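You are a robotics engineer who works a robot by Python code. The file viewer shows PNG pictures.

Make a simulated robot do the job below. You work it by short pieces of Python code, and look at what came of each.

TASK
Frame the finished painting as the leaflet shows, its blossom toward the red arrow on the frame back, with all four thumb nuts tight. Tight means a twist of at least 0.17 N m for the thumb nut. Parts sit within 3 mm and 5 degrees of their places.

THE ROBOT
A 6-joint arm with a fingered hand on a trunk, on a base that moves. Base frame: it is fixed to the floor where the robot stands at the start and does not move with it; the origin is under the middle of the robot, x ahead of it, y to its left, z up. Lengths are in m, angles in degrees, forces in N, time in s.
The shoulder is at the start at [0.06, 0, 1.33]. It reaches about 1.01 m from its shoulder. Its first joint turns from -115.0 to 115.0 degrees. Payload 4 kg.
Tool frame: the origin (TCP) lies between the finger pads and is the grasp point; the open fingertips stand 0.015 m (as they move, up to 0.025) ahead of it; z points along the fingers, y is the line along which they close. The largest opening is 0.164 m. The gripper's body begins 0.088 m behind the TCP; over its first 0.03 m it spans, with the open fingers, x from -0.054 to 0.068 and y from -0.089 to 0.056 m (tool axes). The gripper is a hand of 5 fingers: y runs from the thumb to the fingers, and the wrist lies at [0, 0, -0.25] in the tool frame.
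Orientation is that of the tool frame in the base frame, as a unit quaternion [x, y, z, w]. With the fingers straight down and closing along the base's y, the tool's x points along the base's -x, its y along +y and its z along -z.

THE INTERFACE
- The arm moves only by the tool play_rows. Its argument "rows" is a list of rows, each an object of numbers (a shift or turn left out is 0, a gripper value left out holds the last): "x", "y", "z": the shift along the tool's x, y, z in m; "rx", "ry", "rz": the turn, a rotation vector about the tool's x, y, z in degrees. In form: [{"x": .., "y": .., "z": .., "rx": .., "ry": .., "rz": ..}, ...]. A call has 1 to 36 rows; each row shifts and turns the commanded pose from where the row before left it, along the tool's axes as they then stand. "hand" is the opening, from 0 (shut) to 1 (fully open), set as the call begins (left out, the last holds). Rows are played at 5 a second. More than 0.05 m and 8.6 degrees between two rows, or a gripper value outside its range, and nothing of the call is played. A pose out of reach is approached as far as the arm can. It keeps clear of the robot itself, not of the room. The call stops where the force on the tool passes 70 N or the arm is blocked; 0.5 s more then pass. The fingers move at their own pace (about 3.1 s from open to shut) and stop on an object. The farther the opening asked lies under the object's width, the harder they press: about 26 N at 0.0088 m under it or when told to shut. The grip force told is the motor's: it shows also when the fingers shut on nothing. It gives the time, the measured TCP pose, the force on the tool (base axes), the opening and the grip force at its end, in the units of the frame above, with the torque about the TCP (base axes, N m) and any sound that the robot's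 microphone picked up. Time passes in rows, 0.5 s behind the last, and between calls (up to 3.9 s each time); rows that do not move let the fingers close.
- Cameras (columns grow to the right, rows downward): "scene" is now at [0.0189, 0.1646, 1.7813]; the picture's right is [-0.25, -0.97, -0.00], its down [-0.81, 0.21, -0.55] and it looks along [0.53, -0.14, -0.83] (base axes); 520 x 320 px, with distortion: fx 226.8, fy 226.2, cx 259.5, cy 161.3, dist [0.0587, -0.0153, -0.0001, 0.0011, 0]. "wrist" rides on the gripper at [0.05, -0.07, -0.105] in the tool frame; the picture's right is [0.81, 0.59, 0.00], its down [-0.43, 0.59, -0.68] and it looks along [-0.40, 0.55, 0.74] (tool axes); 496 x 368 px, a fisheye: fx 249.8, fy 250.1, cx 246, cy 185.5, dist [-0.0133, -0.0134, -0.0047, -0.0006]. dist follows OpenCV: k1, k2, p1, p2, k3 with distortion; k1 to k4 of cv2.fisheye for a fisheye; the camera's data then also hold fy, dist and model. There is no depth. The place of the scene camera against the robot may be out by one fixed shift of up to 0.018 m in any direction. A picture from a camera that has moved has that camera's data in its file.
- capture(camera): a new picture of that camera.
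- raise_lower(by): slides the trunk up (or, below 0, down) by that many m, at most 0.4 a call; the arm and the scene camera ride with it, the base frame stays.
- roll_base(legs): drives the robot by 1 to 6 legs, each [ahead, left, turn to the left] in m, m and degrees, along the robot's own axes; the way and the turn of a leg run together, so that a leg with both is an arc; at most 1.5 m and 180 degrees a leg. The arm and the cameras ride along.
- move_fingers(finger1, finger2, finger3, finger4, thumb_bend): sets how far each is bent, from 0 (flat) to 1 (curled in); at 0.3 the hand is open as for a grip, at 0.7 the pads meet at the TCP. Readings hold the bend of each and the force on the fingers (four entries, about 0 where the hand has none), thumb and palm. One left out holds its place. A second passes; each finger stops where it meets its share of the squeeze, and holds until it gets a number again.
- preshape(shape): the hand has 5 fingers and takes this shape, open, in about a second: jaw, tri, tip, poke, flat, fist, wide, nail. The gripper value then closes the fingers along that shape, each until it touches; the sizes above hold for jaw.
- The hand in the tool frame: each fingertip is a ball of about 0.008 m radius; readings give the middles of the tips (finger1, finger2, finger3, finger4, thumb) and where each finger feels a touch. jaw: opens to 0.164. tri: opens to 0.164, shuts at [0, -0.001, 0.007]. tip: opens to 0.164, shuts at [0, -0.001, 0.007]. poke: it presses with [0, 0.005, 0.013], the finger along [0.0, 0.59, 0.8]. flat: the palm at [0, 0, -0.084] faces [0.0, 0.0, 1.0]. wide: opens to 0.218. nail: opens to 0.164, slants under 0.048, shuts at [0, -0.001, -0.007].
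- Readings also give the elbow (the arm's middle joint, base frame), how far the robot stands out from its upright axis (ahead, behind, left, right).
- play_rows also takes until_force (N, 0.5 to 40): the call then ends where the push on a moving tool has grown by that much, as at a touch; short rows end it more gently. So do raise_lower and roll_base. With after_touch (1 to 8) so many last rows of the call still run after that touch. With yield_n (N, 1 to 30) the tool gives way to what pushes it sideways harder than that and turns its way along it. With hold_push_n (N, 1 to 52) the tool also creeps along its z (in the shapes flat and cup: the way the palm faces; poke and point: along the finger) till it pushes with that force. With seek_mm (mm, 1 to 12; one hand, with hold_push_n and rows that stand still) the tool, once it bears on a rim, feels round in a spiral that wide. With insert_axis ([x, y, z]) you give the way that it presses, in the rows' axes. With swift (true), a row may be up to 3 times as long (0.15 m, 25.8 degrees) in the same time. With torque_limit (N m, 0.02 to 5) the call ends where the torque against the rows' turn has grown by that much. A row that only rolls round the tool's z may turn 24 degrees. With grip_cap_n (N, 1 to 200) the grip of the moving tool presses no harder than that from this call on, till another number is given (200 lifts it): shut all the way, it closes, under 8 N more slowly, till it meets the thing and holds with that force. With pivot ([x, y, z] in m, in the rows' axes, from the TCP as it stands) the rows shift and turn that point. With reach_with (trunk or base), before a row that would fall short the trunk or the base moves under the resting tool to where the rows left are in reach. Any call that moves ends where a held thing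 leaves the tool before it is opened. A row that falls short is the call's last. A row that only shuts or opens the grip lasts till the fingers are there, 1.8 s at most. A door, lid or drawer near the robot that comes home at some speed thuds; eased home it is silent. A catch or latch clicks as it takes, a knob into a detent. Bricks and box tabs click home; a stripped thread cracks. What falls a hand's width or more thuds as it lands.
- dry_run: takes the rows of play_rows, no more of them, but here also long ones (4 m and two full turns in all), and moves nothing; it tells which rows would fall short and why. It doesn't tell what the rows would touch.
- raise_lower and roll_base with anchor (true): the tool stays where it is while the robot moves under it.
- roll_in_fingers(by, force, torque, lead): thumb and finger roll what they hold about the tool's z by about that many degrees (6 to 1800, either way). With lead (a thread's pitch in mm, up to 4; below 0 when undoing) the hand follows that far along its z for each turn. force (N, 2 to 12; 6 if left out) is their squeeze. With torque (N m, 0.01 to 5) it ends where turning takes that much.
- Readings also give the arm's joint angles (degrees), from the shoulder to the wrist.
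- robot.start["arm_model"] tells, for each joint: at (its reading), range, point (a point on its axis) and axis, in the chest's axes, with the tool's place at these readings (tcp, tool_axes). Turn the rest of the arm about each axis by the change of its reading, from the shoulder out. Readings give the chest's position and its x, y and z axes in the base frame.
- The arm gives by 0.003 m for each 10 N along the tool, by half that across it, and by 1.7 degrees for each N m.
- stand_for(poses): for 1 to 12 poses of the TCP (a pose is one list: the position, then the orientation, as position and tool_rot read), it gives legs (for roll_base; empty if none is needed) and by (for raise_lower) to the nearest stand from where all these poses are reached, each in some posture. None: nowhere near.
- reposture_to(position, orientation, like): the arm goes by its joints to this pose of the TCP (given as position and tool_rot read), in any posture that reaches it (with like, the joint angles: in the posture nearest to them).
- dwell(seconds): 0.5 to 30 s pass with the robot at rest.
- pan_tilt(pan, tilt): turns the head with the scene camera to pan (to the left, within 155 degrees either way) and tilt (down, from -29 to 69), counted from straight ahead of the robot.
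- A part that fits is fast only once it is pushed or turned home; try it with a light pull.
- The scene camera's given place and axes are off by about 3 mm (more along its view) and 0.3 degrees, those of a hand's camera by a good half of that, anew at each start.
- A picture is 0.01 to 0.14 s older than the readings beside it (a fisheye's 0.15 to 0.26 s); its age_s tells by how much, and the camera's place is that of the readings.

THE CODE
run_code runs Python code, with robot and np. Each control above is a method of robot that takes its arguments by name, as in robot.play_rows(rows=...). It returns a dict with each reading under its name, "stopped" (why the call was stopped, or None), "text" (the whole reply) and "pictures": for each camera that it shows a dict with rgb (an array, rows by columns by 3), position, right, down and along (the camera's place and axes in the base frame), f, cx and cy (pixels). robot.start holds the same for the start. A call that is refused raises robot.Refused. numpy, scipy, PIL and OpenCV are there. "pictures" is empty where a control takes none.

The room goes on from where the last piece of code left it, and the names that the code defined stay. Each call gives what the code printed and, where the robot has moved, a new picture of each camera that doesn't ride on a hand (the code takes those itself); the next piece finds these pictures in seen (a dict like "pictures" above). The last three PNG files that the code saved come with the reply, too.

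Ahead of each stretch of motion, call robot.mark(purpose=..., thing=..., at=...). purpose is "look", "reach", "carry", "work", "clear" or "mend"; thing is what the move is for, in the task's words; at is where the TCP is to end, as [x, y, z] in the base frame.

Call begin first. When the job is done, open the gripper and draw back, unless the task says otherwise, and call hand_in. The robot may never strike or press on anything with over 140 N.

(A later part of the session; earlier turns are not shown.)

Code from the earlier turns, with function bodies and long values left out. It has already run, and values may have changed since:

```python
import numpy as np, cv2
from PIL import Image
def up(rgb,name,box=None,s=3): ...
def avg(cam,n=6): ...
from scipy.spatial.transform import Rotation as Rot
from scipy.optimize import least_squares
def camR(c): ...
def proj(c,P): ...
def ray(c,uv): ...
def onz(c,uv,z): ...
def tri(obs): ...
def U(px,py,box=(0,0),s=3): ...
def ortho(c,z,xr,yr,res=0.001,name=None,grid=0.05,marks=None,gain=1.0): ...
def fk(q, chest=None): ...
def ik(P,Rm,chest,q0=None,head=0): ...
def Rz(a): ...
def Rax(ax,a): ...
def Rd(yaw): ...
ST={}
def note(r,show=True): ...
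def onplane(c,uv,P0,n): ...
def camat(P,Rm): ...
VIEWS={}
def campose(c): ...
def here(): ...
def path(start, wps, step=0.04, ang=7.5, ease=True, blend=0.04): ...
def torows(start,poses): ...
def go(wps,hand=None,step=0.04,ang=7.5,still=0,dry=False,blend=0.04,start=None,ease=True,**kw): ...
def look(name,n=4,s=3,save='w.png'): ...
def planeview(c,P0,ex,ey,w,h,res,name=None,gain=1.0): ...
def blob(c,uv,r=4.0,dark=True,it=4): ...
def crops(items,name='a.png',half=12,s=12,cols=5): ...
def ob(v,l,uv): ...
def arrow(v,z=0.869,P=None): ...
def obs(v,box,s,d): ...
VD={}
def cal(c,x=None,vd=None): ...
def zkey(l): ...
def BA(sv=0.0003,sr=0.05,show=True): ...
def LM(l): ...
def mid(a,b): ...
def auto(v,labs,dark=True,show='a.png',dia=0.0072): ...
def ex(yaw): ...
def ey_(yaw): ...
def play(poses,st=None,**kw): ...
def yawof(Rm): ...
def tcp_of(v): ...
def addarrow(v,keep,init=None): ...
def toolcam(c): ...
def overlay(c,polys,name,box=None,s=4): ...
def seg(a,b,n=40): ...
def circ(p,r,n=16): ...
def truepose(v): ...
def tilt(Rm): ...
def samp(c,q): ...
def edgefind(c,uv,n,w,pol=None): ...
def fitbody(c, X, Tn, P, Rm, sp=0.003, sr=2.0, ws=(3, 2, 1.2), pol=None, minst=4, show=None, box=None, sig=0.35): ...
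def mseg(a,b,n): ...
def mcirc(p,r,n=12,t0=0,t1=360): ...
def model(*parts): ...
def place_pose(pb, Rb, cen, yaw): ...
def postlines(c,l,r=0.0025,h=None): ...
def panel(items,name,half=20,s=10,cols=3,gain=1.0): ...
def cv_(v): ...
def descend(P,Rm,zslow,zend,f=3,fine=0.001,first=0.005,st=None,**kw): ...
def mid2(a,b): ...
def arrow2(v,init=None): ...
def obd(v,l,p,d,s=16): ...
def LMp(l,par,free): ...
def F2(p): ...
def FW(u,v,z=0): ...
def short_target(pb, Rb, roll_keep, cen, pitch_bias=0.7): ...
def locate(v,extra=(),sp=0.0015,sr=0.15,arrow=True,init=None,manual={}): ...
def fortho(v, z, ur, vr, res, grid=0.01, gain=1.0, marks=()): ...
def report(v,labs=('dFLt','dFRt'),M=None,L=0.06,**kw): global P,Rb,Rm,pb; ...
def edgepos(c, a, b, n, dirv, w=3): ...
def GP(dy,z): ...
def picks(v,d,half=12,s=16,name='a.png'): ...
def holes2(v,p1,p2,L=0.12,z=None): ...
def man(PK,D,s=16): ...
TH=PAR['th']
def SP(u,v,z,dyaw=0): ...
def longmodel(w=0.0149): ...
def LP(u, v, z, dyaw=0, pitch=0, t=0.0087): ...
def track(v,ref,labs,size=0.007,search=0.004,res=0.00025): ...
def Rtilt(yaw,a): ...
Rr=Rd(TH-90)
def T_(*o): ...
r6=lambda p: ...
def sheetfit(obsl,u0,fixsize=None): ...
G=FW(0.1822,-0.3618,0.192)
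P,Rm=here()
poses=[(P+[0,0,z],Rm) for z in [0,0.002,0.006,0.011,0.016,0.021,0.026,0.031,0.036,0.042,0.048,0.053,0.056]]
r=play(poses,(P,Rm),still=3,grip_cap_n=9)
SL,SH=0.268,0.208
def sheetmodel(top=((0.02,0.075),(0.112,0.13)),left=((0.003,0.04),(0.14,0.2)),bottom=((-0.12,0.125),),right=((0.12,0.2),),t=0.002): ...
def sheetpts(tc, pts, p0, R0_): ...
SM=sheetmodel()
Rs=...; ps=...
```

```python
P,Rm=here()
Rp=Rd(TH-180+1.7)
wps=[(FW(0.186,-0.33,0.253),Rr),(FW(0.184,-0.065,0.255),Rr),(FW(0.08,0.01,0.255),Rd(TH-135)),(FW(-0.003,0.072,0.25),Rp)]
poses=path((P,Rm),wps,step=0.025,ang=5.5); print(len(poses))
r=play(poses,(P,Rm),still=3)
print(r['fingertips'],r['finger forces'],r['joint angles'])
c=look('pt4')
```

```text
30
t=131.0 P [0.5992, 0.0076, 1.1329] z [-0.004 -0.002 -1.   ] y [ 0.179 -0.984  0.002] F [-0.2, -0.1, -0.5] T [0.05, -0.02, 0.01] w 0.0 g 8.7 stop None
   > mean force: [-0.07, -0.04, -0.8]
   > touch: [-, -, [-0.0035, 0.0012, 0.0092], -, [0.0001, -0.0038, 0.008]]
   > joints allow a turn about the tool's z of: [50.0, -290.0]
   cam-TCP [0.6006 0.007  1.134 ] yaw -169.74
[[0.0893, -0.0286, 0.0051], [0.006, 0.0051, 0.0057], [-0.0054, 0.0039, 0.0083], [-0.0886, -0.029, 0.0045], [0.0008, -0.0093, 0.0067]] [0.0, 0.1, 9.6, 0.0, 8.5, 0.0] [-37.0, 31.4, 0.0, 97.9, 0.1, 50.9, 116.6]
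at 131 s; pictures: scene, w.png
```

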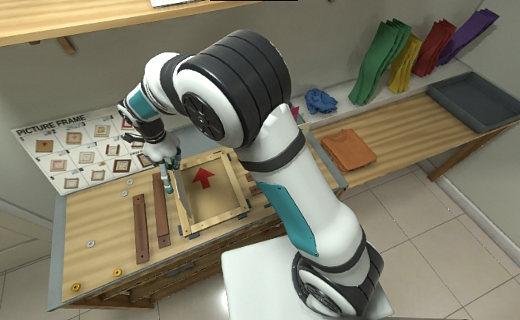

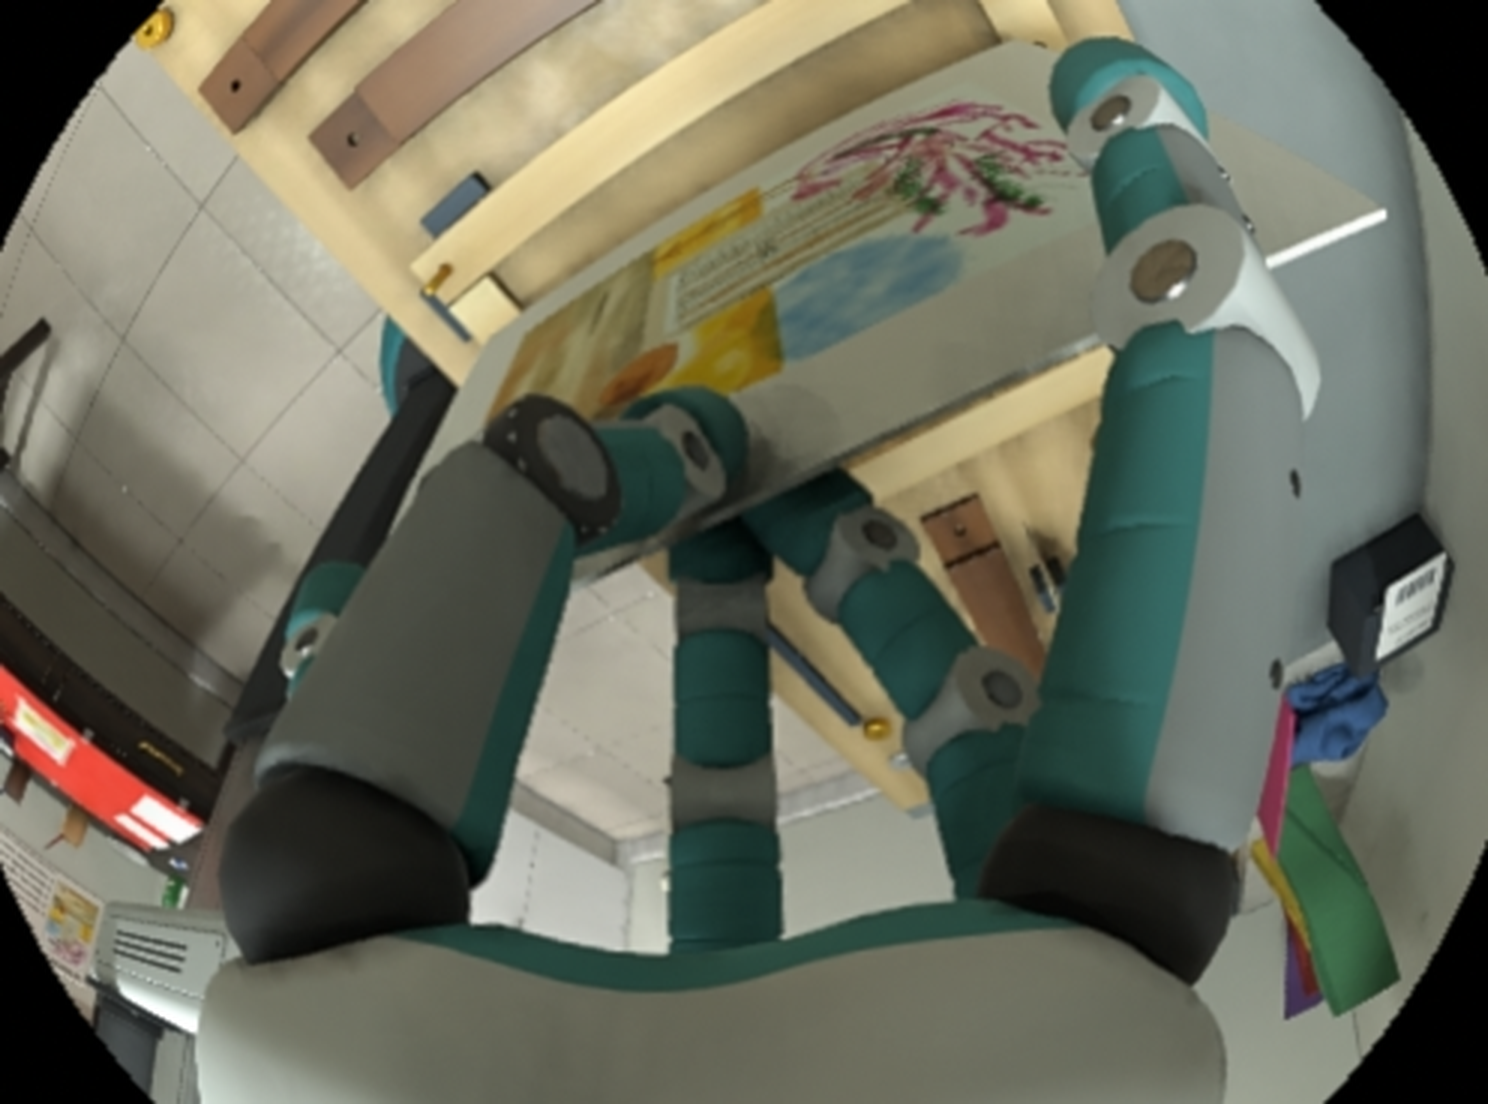

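```python
ZS=0.0087
def locate_edges(v,segs,pts={},sp=0.002,sr=0.2,ws=(4,2,1.2),show=None,blobs=()):
    # segs: list of (a,b,n) in frame coordinates; refines the view's pose
    c=VIEWS[v]; X,Tn=model(*[mseg(FW(*a),FW(*b),n) for a,b,n in segs]); x=VD.get(v,np.zeros(6)).copy(); pts=dict(pts)
    for w in ws:
        cc=cal(c,None,x); uv=proj(cc,X); t=proj(cc,X+1e-4*Tn)-uv; t/=np.linalg.norm(t,axis=1)[:,None]; n=np.stack([-t[:,1],t[:,0]],1)
        off,s_=edgefind(cc,uv,n,w); ok=(s_>4)&(uv[:,0]>2)&(uv[:,1]>1.5)&(uv[:,0]<493)&(uv[:,1]<365); q=uv+off[:,None]*n
        for l in blobs: pts[l]=blob(cc,proj(cc,LM(l))[0],max(3.0,0.85*0.0072*c['f']/np.linalg.norm(LM(l)-c['position'])))
        def f(x):
            cc=cal(c,None,x); out=[(((proj(cc,X)-q)*n).sum(1))[ok]/0.6]
            out+=[(proj(cc,LM(l))[0]-p)/0.3 for l,p in pts.items()]
            return np.r_[np.concatenate(out),x[:3]/sp,x[3:]/np.radians(sr)]
        s=least_squares(f,x,loss='cauchy',f_scale=1.5,x_scale=[1e-3]*3+[1e-2]*3); x=s.x
    VD[v]=x; sd=np.sqrt(np.diag(np.linalg.inv(s.jac.T@s.jac))); k=ok.sum()
    print(v,'n %d/%d med %.2f px'%(k,len(ok),np.median(np.abs(s.fun[:k]))*.6),{l:(s.fun[k+2*i:k+2*i+2]*.3).round(1).tolist() for i,l in enumerate(pts)},'vd',(x[:3]*1e3).round(1),np.degrees(x[3:]).round(2),'sd',(sd[:3]*1e3).round(2))
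    P,Rm=truepose(v); print('  pose',F2(P).round(4),'yaw-TH %.2f'%(yawof(Rm)-TH),'tilt',tilt(Rm))
    if show: overlay(cv_(v),[(X,(255,0,0))],show,None,3)
    return P,Rm
PKT_L=[((-0.12,0.105,ZS),(0.10,0.105,ZS),16),((-0.09,0.135,ZS),(0.06,0.135,ZS),12),((-0.135,0.1,ZS),(-0.135,0.078,ZS),6),((0.135,0.088,ZS),(0.135,0.076,ZS),5),((-0.165,0.132,ZS),(-0.165,0.123,ZS),3),((0.0,-0.135,ZS),(0.08,-0.135,ZS),8)]
P,Rm=locate_edges('pt4',PKT_L,blobs=['RSLn','RLLn'],show='b.png')
def sheet(v,tl_=None,bl_=None,M=None,show='a.png'):
    global ps,Rs
    tc=toolcam(VIEWS[v])
    if tl_: ps,Rs=sheetpts(tc,[(U(*tl_),(SL/2,0,0)),(U(*bl_),(SL/2,0,SH))],ps,Rs)
    ps,Rs=fitbody(tc,*(M or SM),ps,Rs,sp=0.002,sr=3,ws=(4,3,2,1.2),show=show)
    P,Rm=truepose(v); print('  in hand',ps.round(4),np.degrees(Rot.from_matrix(Rs).as_rotvec()).round(2))
    for n,X in [('bottom +x',(SL/2,0,SH)),('bottom -x',(-SL/2,0,SH)),('top +x',(SL/2,0,0)),('top -x',(-SL/2,0,0))]: print('  ',n,(F2(P+Rm@(ps+Rs@X))*1e3).round(1))
sheet('pt4',(1384,209),(1015,40))
```

```text
pt4 n 49/50 med 0.14 px {'RSLn': [0.1, 0.0], 'RLLn': [1.0, -0.4]} vd [-0.8  1.4 -1.1] [-0.07 -0.03 -0.03] sd [1.13 0.88 0.57]
  pose [-0.0058  0.0714  0.2504] yaw-TH -178.02 tilt [-0.29  0.17]
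fit n=72/74 med|e| 0.20 px; P [ 0.0036 -0.0023 -0.0053] rot [ 0.61 -0.67  0.54] sd mm [0.83 0.48 0.55] deg [0.11 0.19 0.11]
  in hand [ 0.0036 -0.0023 -0.0053] [ 2.09 -0.47  3.64]
   bottom +x [129.2  76.6  46.1]
   bottom -x [-138.7   84.3   49.5]
   top +x [131.7  69.9 253.9]
   top -x [-136.2   77.7  257.4]
at 131 s; pictures: b.png, a.png
```

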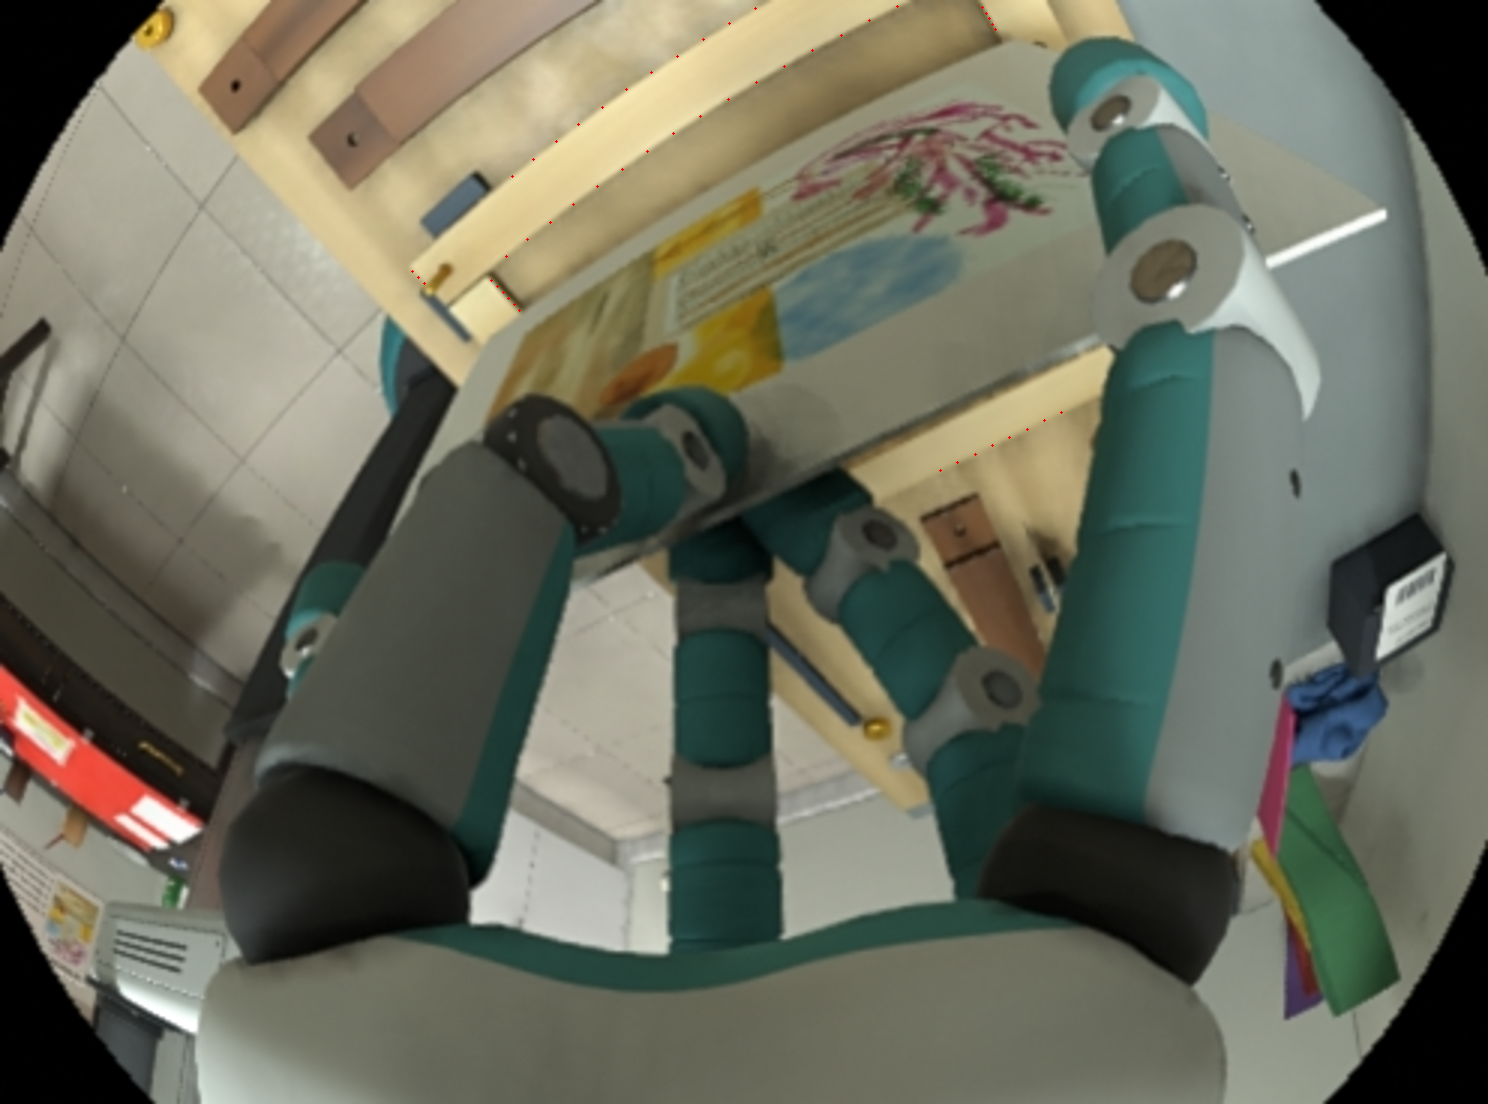

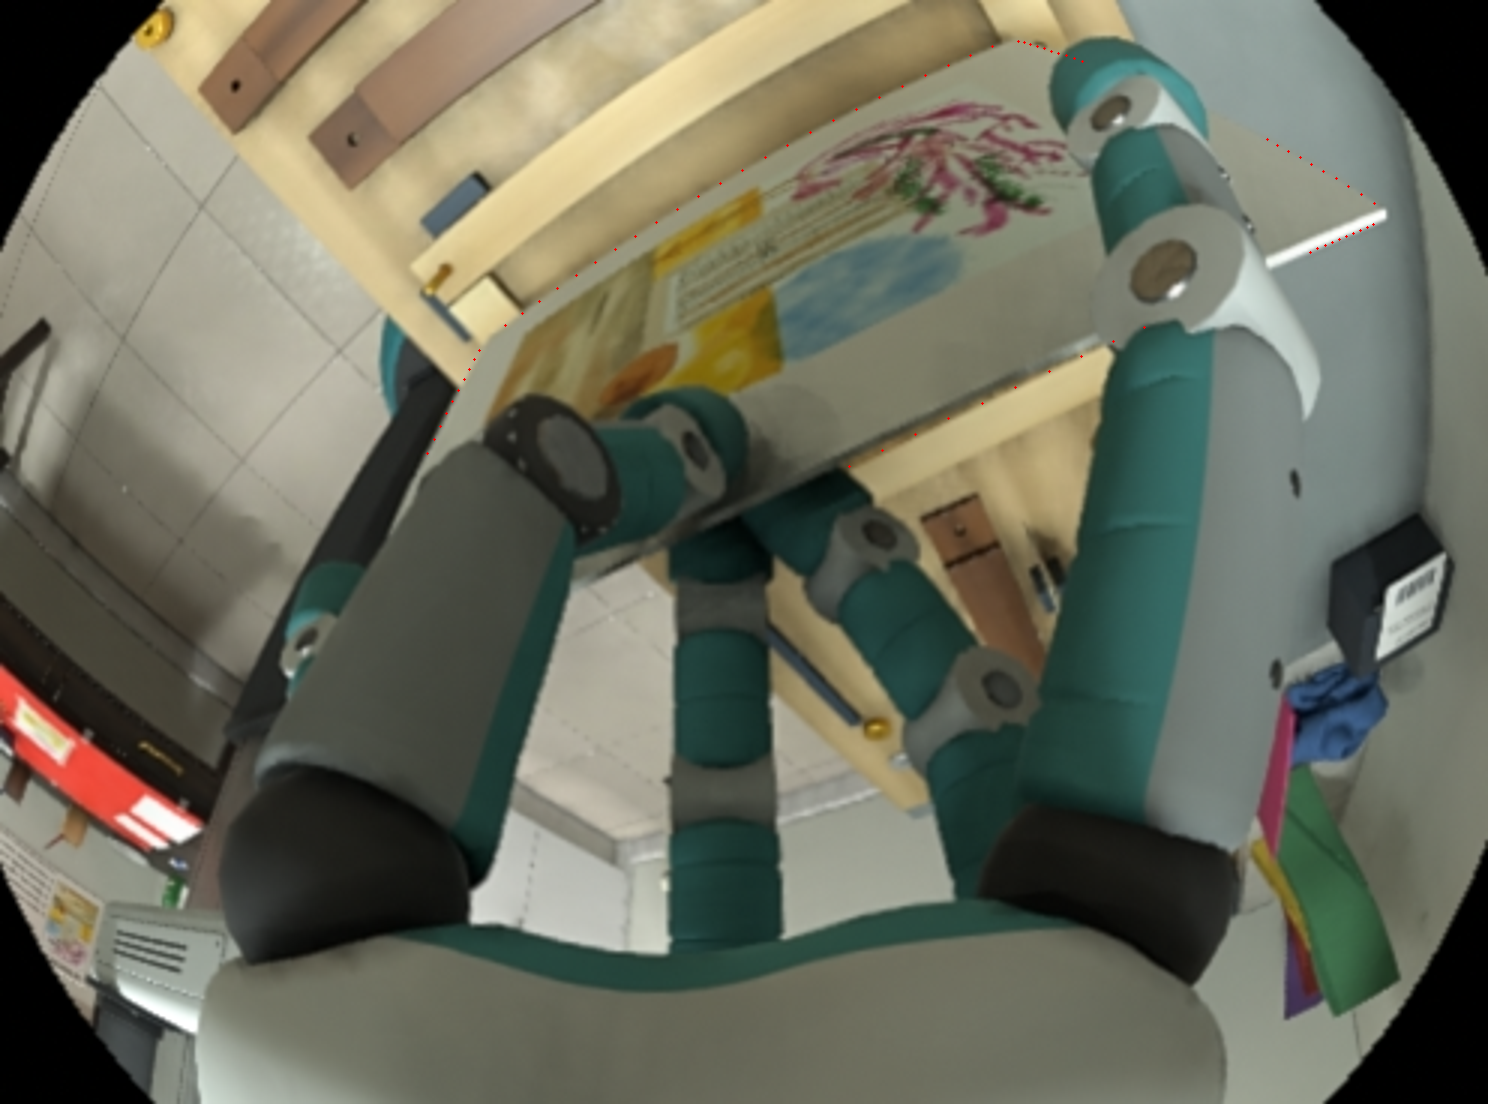

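```python
def sheetpose(u,v,z,lean,side,dyaw=0):
    # sheet frame (origin top edge centre) whose bottom edge centre is at (u,v,z); side=-1: top leans to the right, +1: to the left
    Rw=Rd(TH+dyaw+(-180 if side<0 else 0))@Rax([1,0,0],lean)
    return FW(u,v,z)-Rw@[0,0,SH],Rw
def toolfor(sp_):
    Rt=sp_[1]@Rs.T; return sp_[0]-Rt@ps,Rt
print(F2(sheetpose(0,0.07,0.015,10,-1,-8)[0]))
go([toolfor(sheetpose(0,0.075,0.016,8,-1,-8))],start=(P,Rm),step=0.008,ang=2,still=3)
c=look('pt5')
```

```text
[-0.005   0.0342  0.2198]
t=133.3 P [0.6007, -0.0189, 1.0986] z [ 0.007  0.108 -0.994] y [ 0.064 -0.992 -0.107] F [-0.4, 0.0, 0.7] T [0.01, 0.01, 0.04] w 0.0 g 8.7 stop None
   > mean force: [-0.12, -0.17, -0.62]
   > touch: [-, -, [-0.0032, 0.0011, 0.0085], -, [0.0007, -0.0044, 0.0074]]
   > joints allow a turn about the tool's z of: [60.0, -280.0]
   cam-TCP [ 0.602  -0.0186  1.0998] err mm [ 0.2 -0.4  0.8] deg [ 0.28  0.14 -0.21]
at 133 s; pictures: scene, w.png
```

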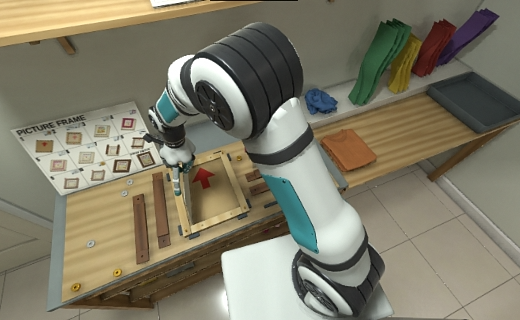

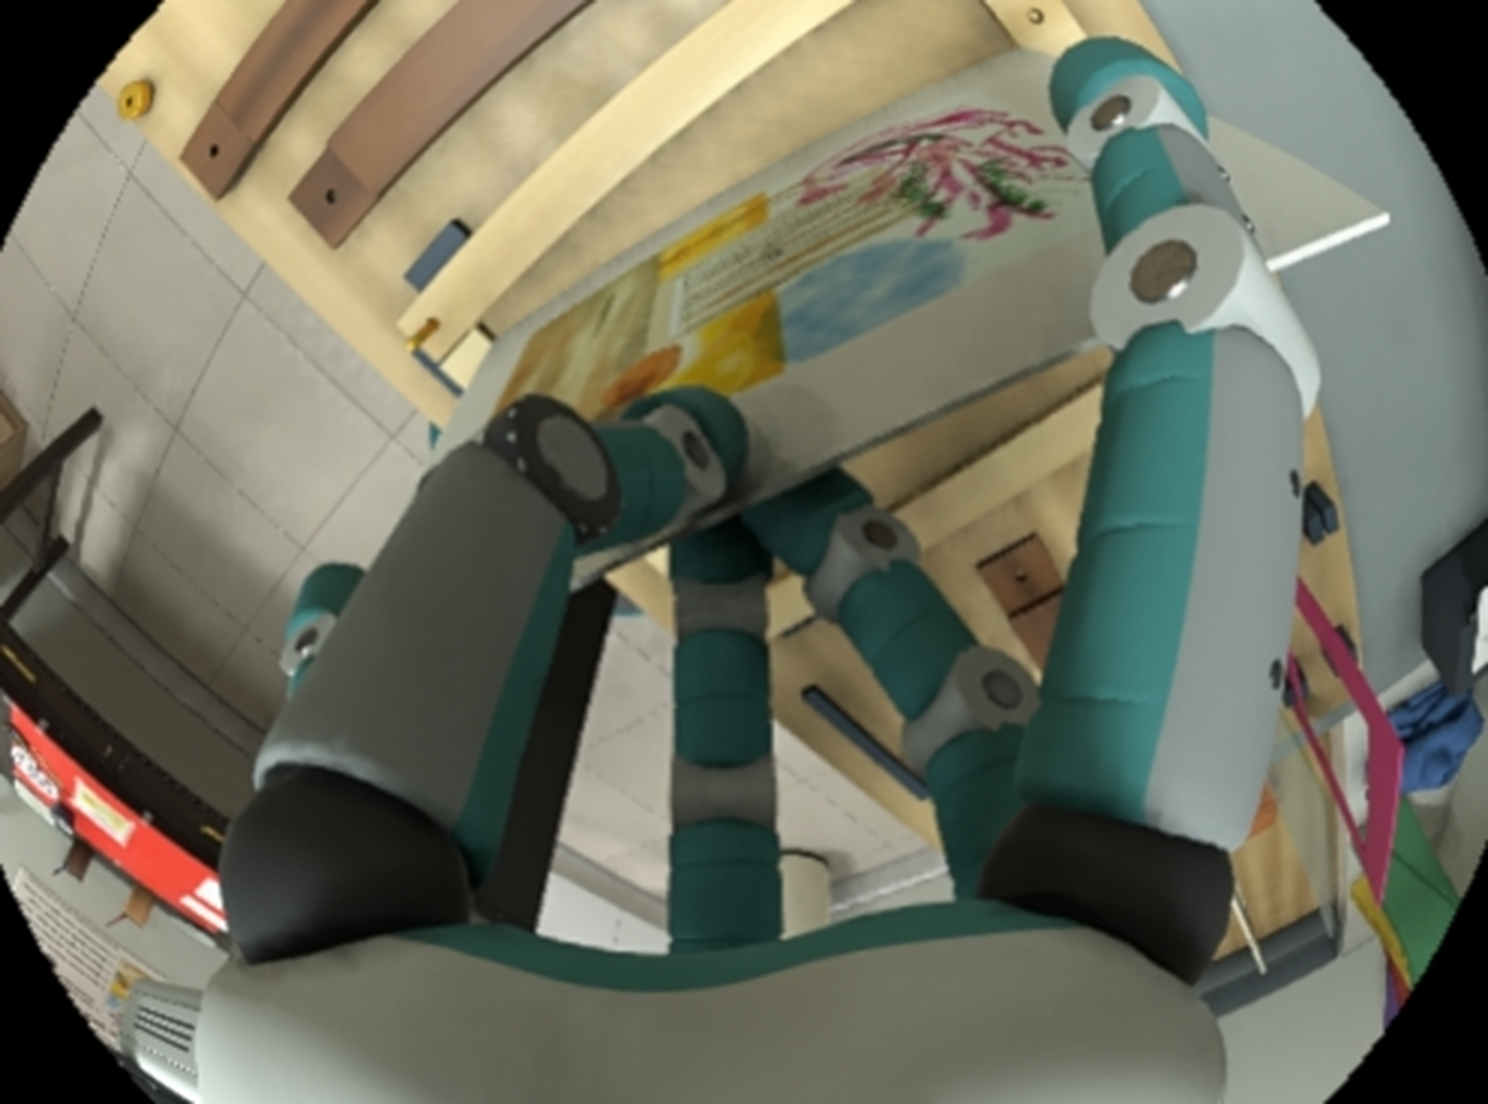

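```python
PKT_L=[((-0.12,0.105,ZS),(0.07,0.105,ZS),16),((-0.09,0.135,ZS),(0.03,0.135,ZS),12),((-0.135,0.101,ZS),(-0.135,0.095,ZS),3),((0.135,0.07,ZS),(0.135,0.055,ZS),6),((0.165,0.06,ZS),(0.165,0.05,ZS),3),((-0.165,0.132,ZS),(-0.165,0.123,ZS),3),((0.0,-0.135,ZS),(0.06,-0.135,ZS),8)]
P,Rm=locate_edges('pt5',PKT_L,blobs=['RSLn','RLLn'])
sheet('pt5',(1389,213),(1022,49))
im=[fortho('pt5',0.016,(-0.17,-0.10),(0.05,0.14),0.0002,gain=1.1),fortho('pt5',0.016,(0.10,0.17),(0.02,0.11),0.0002,gain=1.1)]
Image.fromarray(np.hstack([i[:349,:449] for i in im])).save('b.png')
```

```text
pt5 n 50/51 med 0.18 px {'RSLn': [-0.0, -0.1], 'RLLn': [0.7, -0.1]} vd [-0.6  0.6 -1. ] [-0.03 -0.02 -0.05] sd [1.04 0.81 0.46]
  pose [-0.0081  0.0451  0.2162] yaw-TH -184.71 tilt [ 6.17 -0.42]
fit n=71/74 med|e| 0.07 px; P [ 0.0037 -0.003  -0.0038] rot [0.28 0.39 0.45] sd mm [0.69 0.39 0.46] deg [0.09 0.14 0.09]
  in hand [ 0.0037 -0.003  -0.0038] [0.87 0.44 4.18]
   bottom +x [134.7  51.4  15.7]
   bottom -x [-130.    93.    12.1]
   top +x [128.1  26.6 222.1]
   top -x [-136.6   68.1  218.5]
at 133 s; pictures: a.png, b.png
```

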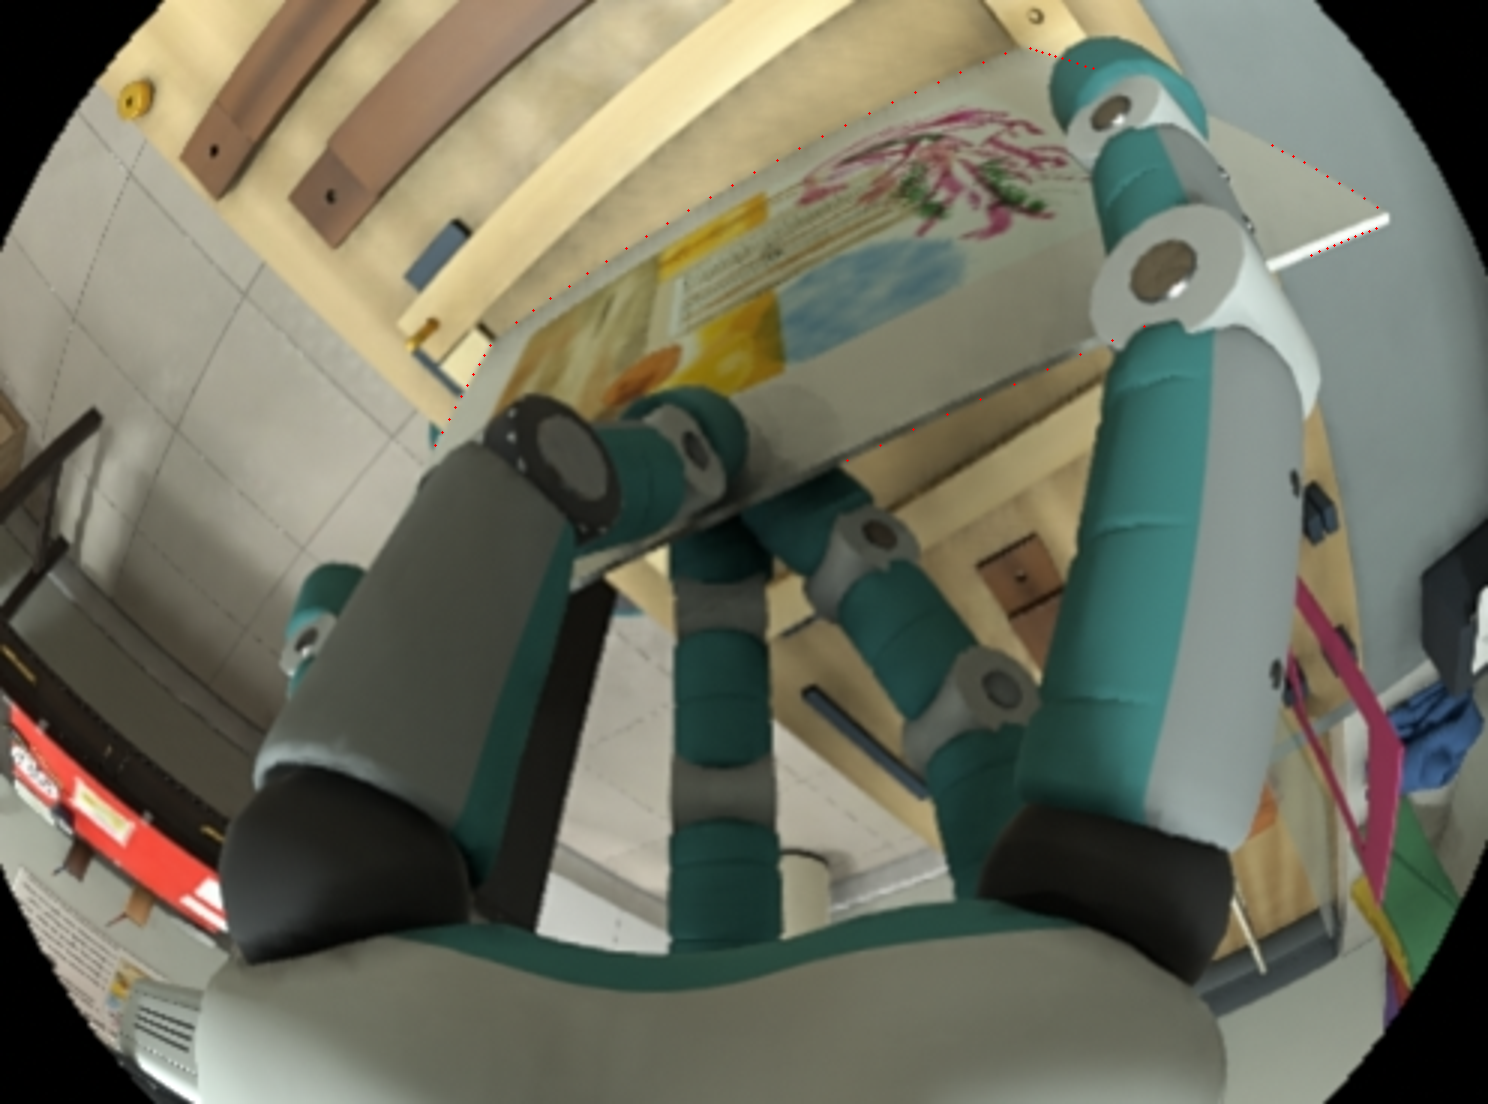

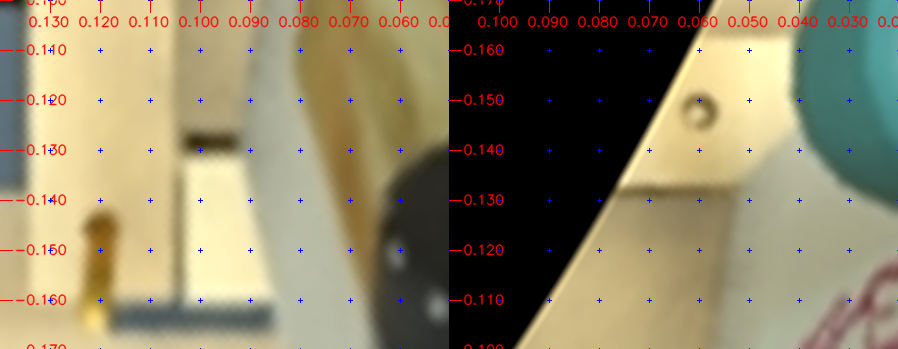

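```python
import inspect
print(SL,SH,ps,P,F2(P))
```

```text
0.268 0.208 [ 0.0037 -0.003  -0.0038] [ 0.6013 -0.0181  1.0988] [-0.0081  0.0451  0.2162]
at 133 s; pictures: none, as the robot has not moved
```

```python
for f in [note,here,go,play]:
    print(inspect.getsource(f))
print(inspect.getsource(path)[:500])
print(PKT_L,ZS)
print(ST.keys())
print({k:ST[k] for k in ST if k not in('text','pictures')})
c=look('pt5b')
up(avg('scene',2)['rgb'],'s.png',None,3)
```

```text
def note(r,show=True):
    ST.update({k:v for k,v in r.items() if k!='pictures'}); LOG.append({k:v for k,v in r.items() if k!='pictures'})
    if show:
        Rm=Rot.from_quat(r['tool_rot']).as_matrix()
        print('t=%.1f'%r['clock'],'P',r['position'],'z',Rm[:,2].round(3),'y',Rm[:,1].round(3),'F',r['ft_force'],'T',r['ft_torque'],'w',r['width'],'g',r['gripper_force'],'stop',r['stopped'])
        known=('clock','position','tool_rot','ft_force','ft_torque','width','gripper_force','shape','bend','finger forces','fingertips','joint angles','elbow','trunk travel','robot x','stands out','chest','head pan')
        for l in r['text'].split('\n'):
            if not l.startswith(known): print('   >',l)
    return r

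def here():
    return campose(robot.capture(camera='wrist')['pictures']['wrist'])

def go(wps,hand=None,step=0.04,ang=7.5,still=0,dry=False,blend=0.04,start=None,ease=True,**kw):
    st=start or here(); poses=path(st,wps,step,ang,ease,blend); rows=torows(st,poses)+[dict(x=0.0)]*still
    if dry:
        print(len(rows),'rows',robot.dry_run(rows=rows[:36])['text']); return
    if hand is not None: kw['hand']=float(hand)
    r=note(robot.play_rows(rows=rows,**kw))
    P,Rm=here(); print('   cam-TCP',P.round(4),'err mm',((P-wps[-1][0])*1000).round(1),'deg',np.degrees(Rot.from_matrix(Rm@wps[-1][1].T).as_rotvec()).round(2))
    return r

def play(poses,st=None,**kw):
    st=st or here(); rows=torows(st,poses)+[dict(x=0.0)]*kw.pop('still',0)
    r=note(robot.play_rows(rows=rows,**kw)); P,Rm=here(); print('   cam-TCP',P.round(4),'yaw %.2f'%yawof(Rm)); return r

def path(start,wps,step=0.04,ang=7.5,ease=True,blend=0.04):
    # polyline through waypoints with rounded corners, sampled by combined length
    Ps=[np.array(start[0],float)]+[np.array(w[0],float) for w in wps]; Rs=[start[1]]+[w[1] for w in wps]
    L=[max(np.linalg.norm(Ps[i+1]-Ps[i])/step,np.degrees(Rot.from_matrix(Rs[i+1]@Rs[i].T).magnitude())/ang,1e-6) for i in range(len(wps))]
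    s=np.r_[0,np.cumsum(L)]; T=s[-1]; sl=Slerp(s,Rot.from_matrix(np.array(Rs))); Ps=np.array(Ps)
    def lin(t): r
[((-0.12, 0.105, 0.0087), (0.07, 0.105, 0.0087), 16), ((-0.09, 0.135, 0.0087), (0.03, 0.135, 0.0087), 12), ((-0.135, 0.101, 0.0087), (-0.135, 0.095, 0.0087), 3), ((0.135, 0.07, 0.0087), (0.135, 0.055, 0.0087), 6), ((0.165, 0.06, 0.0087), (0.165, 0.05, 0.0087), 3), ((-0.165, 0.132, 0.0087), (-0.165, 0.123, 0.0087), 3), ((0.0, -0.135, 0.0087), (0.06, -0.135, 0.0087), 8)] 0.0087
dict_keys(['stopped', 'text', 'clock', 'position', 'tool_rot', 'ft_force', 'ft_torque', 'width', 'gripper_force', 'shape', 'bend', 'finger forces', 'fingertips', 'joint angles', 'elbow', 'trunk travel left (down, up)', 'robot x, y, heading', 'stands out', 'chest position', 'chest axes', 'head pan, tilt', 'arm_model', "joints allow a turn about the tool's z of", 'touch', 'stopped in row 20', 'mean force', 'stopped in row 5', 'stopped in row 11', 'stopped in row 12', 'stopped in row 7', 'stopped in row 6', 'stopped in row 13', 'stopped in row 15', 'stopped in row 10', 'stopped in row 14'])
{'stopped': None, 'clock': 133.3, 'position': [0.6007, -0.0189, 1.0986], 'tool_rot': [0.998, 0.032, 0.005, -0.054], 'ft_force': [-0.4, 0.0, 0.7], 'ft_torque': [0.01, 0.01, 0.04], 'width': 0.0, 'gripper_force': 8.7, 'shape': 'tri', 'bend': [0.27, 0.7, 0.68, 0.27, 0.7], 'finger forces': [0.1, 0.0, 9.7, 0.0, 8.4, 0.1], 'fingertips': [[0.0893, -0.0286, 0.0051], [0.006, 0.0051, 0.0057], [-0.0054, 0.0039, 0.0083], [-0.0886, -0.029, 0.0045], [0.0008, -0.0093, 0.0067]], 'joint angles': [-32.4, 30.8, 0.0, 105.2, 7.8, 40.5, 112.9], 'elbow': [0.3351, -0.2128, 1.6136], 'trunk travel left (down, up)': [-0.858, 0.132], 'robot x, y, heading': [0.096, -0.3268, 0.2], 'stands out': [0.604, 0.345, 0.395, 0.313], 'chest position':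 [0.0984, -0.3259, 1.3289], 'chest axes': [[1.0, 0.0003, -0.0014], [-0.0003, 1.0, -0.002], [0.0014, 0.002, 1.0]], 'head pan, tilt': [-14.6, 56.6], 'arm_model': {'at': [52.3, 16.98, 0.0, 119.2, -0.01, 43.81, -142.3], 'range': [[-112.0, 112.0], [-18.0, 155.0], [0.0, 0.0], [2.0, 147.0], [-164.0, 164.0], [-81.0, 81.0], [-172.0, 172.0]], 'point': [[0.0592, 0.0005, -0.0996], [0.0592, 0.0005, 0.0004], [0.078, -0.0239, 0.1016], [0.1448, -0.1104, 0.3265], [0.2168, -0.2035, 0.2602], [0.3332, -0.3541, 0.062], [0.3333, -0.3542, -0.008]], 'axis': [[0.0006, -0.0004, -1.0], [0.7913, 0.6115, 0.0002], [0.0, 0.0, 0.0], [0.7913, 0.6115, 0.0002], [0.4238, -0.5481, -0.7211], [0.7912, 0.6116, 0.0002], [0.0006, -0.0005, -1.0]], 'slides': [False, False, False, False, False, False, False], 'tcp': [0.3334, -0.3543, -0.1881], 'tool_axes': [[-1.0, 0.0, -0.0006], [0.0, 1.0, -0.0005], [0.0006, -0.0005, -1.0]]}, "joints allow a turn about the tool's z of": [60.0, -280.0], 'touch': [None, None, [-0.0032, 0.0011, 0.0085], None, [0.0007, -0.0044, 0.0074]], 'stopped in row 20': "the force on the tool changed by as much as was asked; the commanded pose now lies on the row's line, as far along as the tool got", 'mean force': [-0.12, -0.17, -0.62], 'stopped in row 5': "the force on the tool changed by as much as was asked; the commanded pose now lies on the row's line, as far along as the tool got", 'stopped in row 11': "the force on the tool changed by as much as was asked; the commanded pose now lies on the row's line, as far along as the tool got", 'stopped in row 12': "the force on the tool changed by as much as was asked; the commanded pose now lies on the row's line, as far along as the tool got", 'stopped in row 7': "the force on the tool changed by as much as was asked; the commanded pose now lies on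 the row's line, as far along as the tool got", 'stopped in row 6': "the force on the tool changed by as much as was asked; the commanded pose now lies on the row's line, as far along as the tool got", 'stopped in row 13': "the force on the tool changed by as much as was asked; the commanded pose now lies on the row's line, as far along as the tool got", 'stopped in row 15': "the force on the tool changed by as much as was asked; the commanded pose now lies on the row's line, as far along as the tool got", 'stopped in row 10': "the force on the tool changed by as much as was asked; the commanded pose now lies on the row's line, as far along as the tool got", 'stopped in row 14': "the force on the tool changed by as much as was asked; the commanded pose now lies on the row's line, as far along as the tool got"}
at 133 s; pictures: w.png, s.png
```

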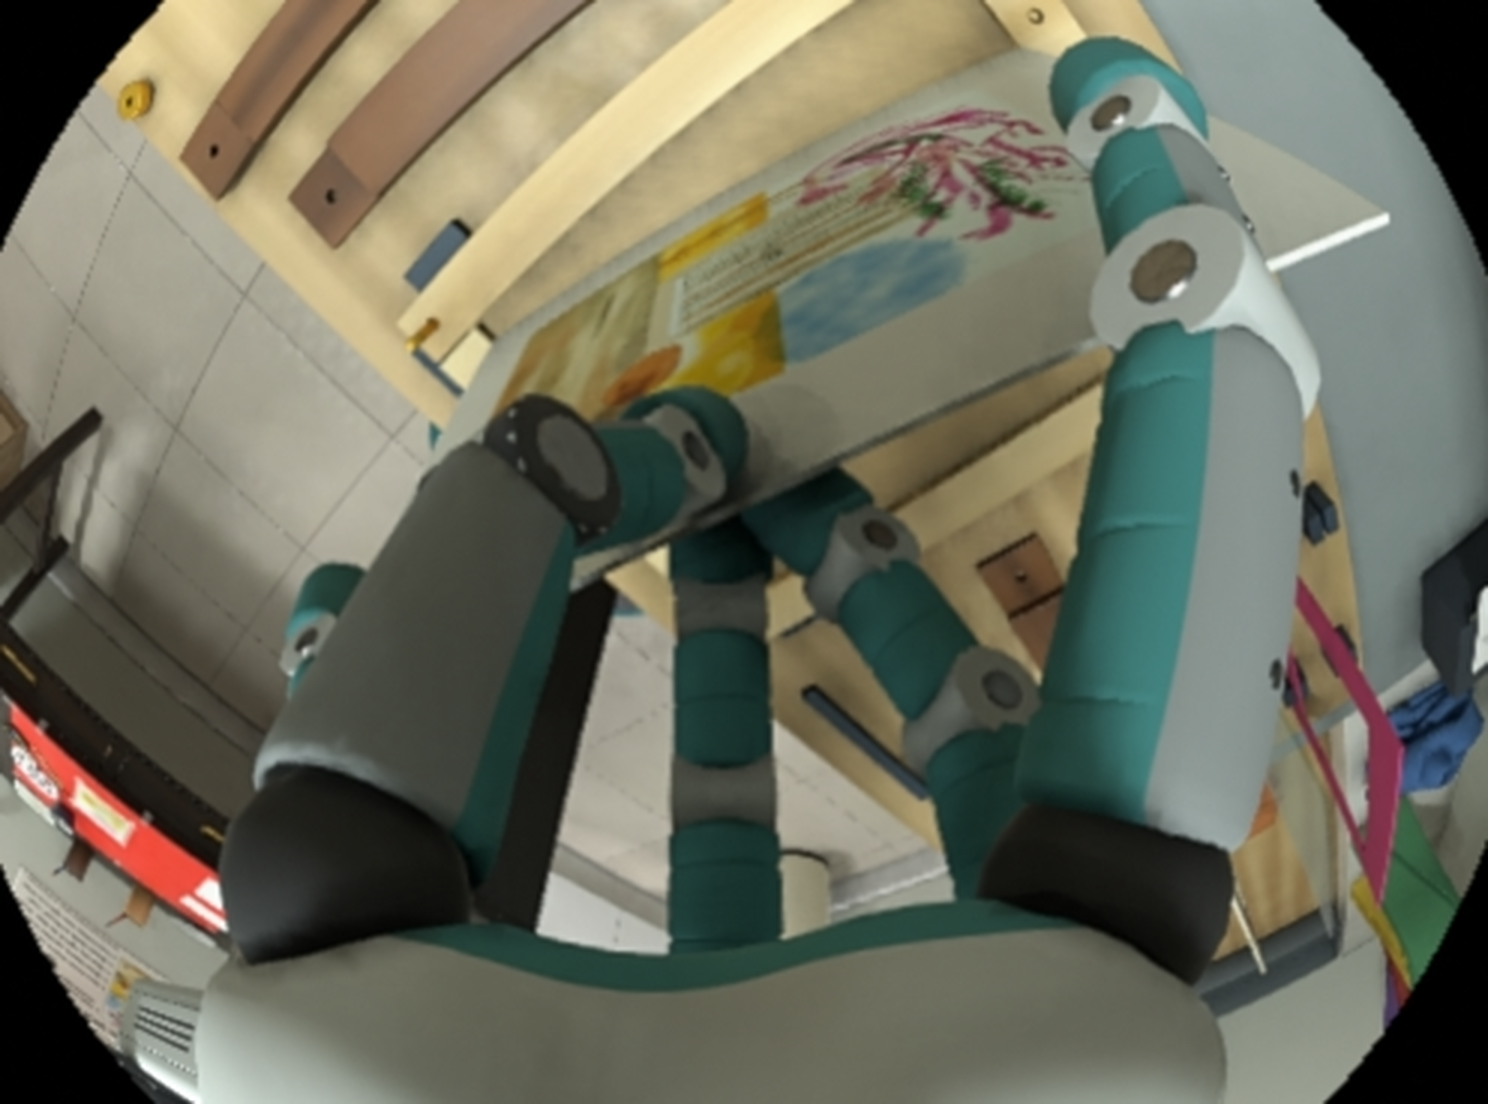

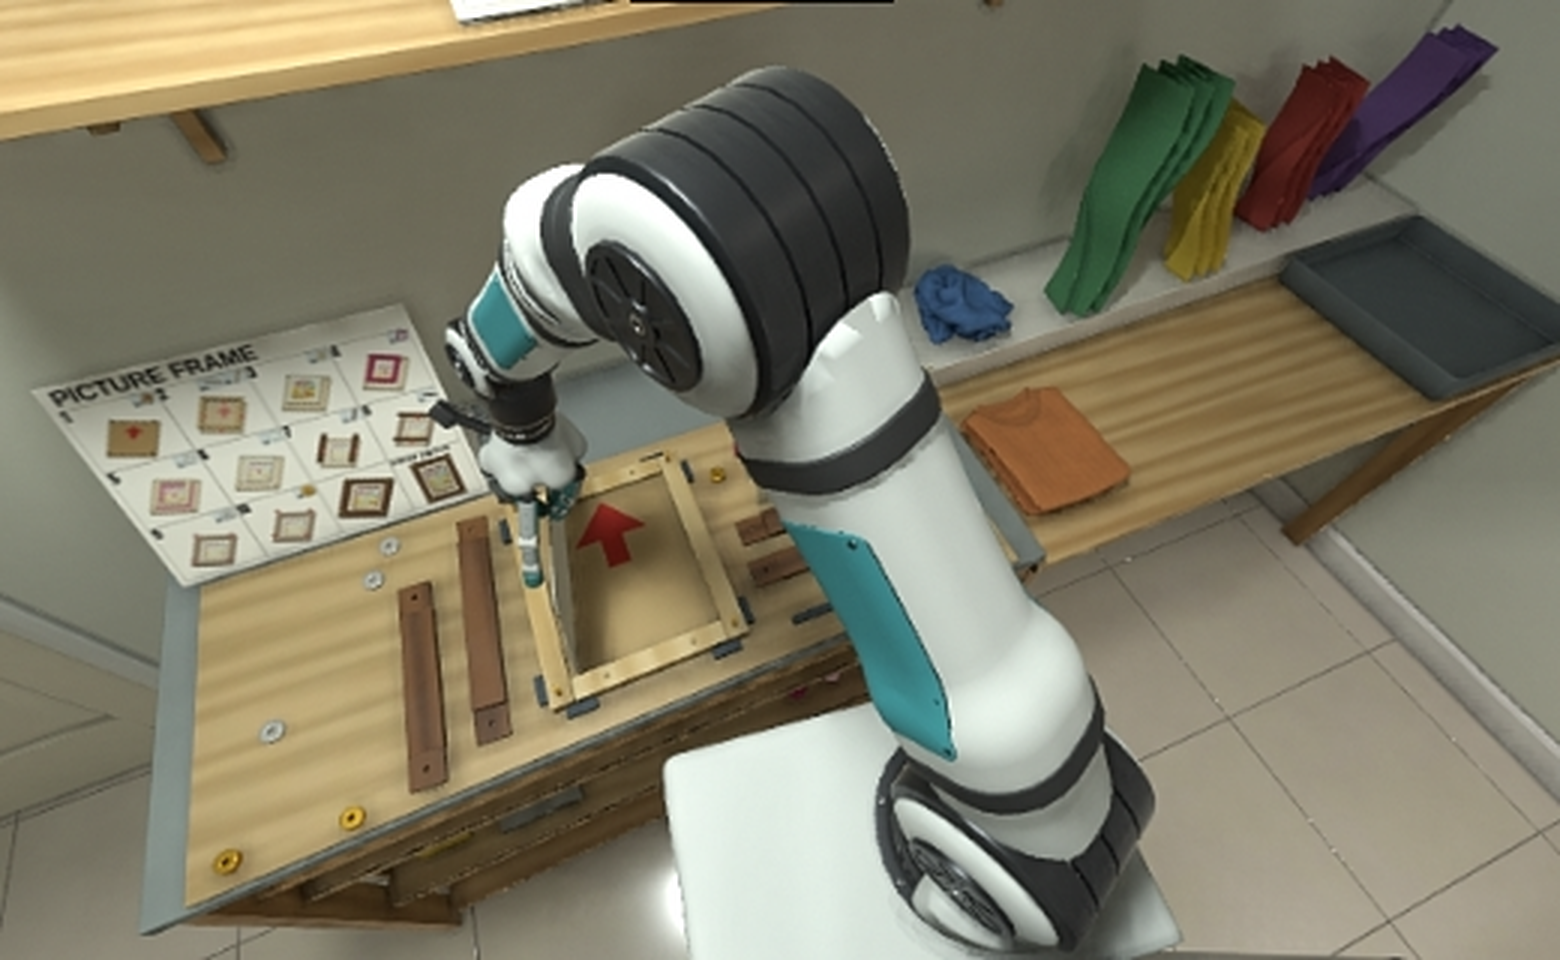

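```python
def corners(Pt,Rt):
    return np.array([(F2(Pt+Rt@(ps+Rs@X))*1e3).round(1) for X in [(SL/2,0,SH),(-SL/2,0,SH),(SL/2,0,0),(-SL/2,0,0)]])
print(corners(P,Rm))
A=toolfor(sheetpose(0,0.072,0.012,6,-1,-9)); B=toolfor(sheetpose(0,0.072,0.004,6,-1,-9))
print(corners(*A),corners(*B),F2(A[0]),np.degrees(Rot.from_matrix(A[1]@Rm.T).as_rotvec()))
poses=path((P,Rm),[A],step=0.003,ang=0.6,ease=False)+path(A,[B],step=0.002,ease=False)
r=play(poses,(P,Rm),until_force=2.0,still=2)
c=look('pt6')
```

```text
[[ 134.7   51.4   15.7]
 [-130.    93.    12.1]
 [ 128.1   26.6  222.1]
 [-136.6   68.1  218.5]]
[[ 132.4   51.    12. ]
 [-132.4   93.    12. ]
 [ 128.9   29.6  218.9]
 [-135.8   71.5  218.9]] [[ 132.4   51.     4. ]
 [-132.4   93.     4. ]
 [ 128.9   29.6  210.9]
 [-135.8   71.5  210.9]] [-0.0073  0.0482  0.2149] [-1.0534  0.768  -0.0947]
t=135.5 P [0.6008, -0.0147, 1.0886] z [ 0.001  0.092 -0.996] y [ 0.062 -0.994 -0.092] F [-1.0, 0.2, -0.2] T [-0.01, 0.02, -0.02] w 0.0 g 9.4 stop None
   > mean force: [0.19, 0.07, -1.38]
   > touch: [-, -, [-0.0037, 0.001, 0.0091], -, [0.0002, -0.0038, 0.008]]
   > joints allow a turn about the tool's z of: [50.0, -280.0]
   cam-TCP [ 0.602  -0.0147  1.089 ] yaw -176.43
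at 136 s; pictures: scene, w.png
```

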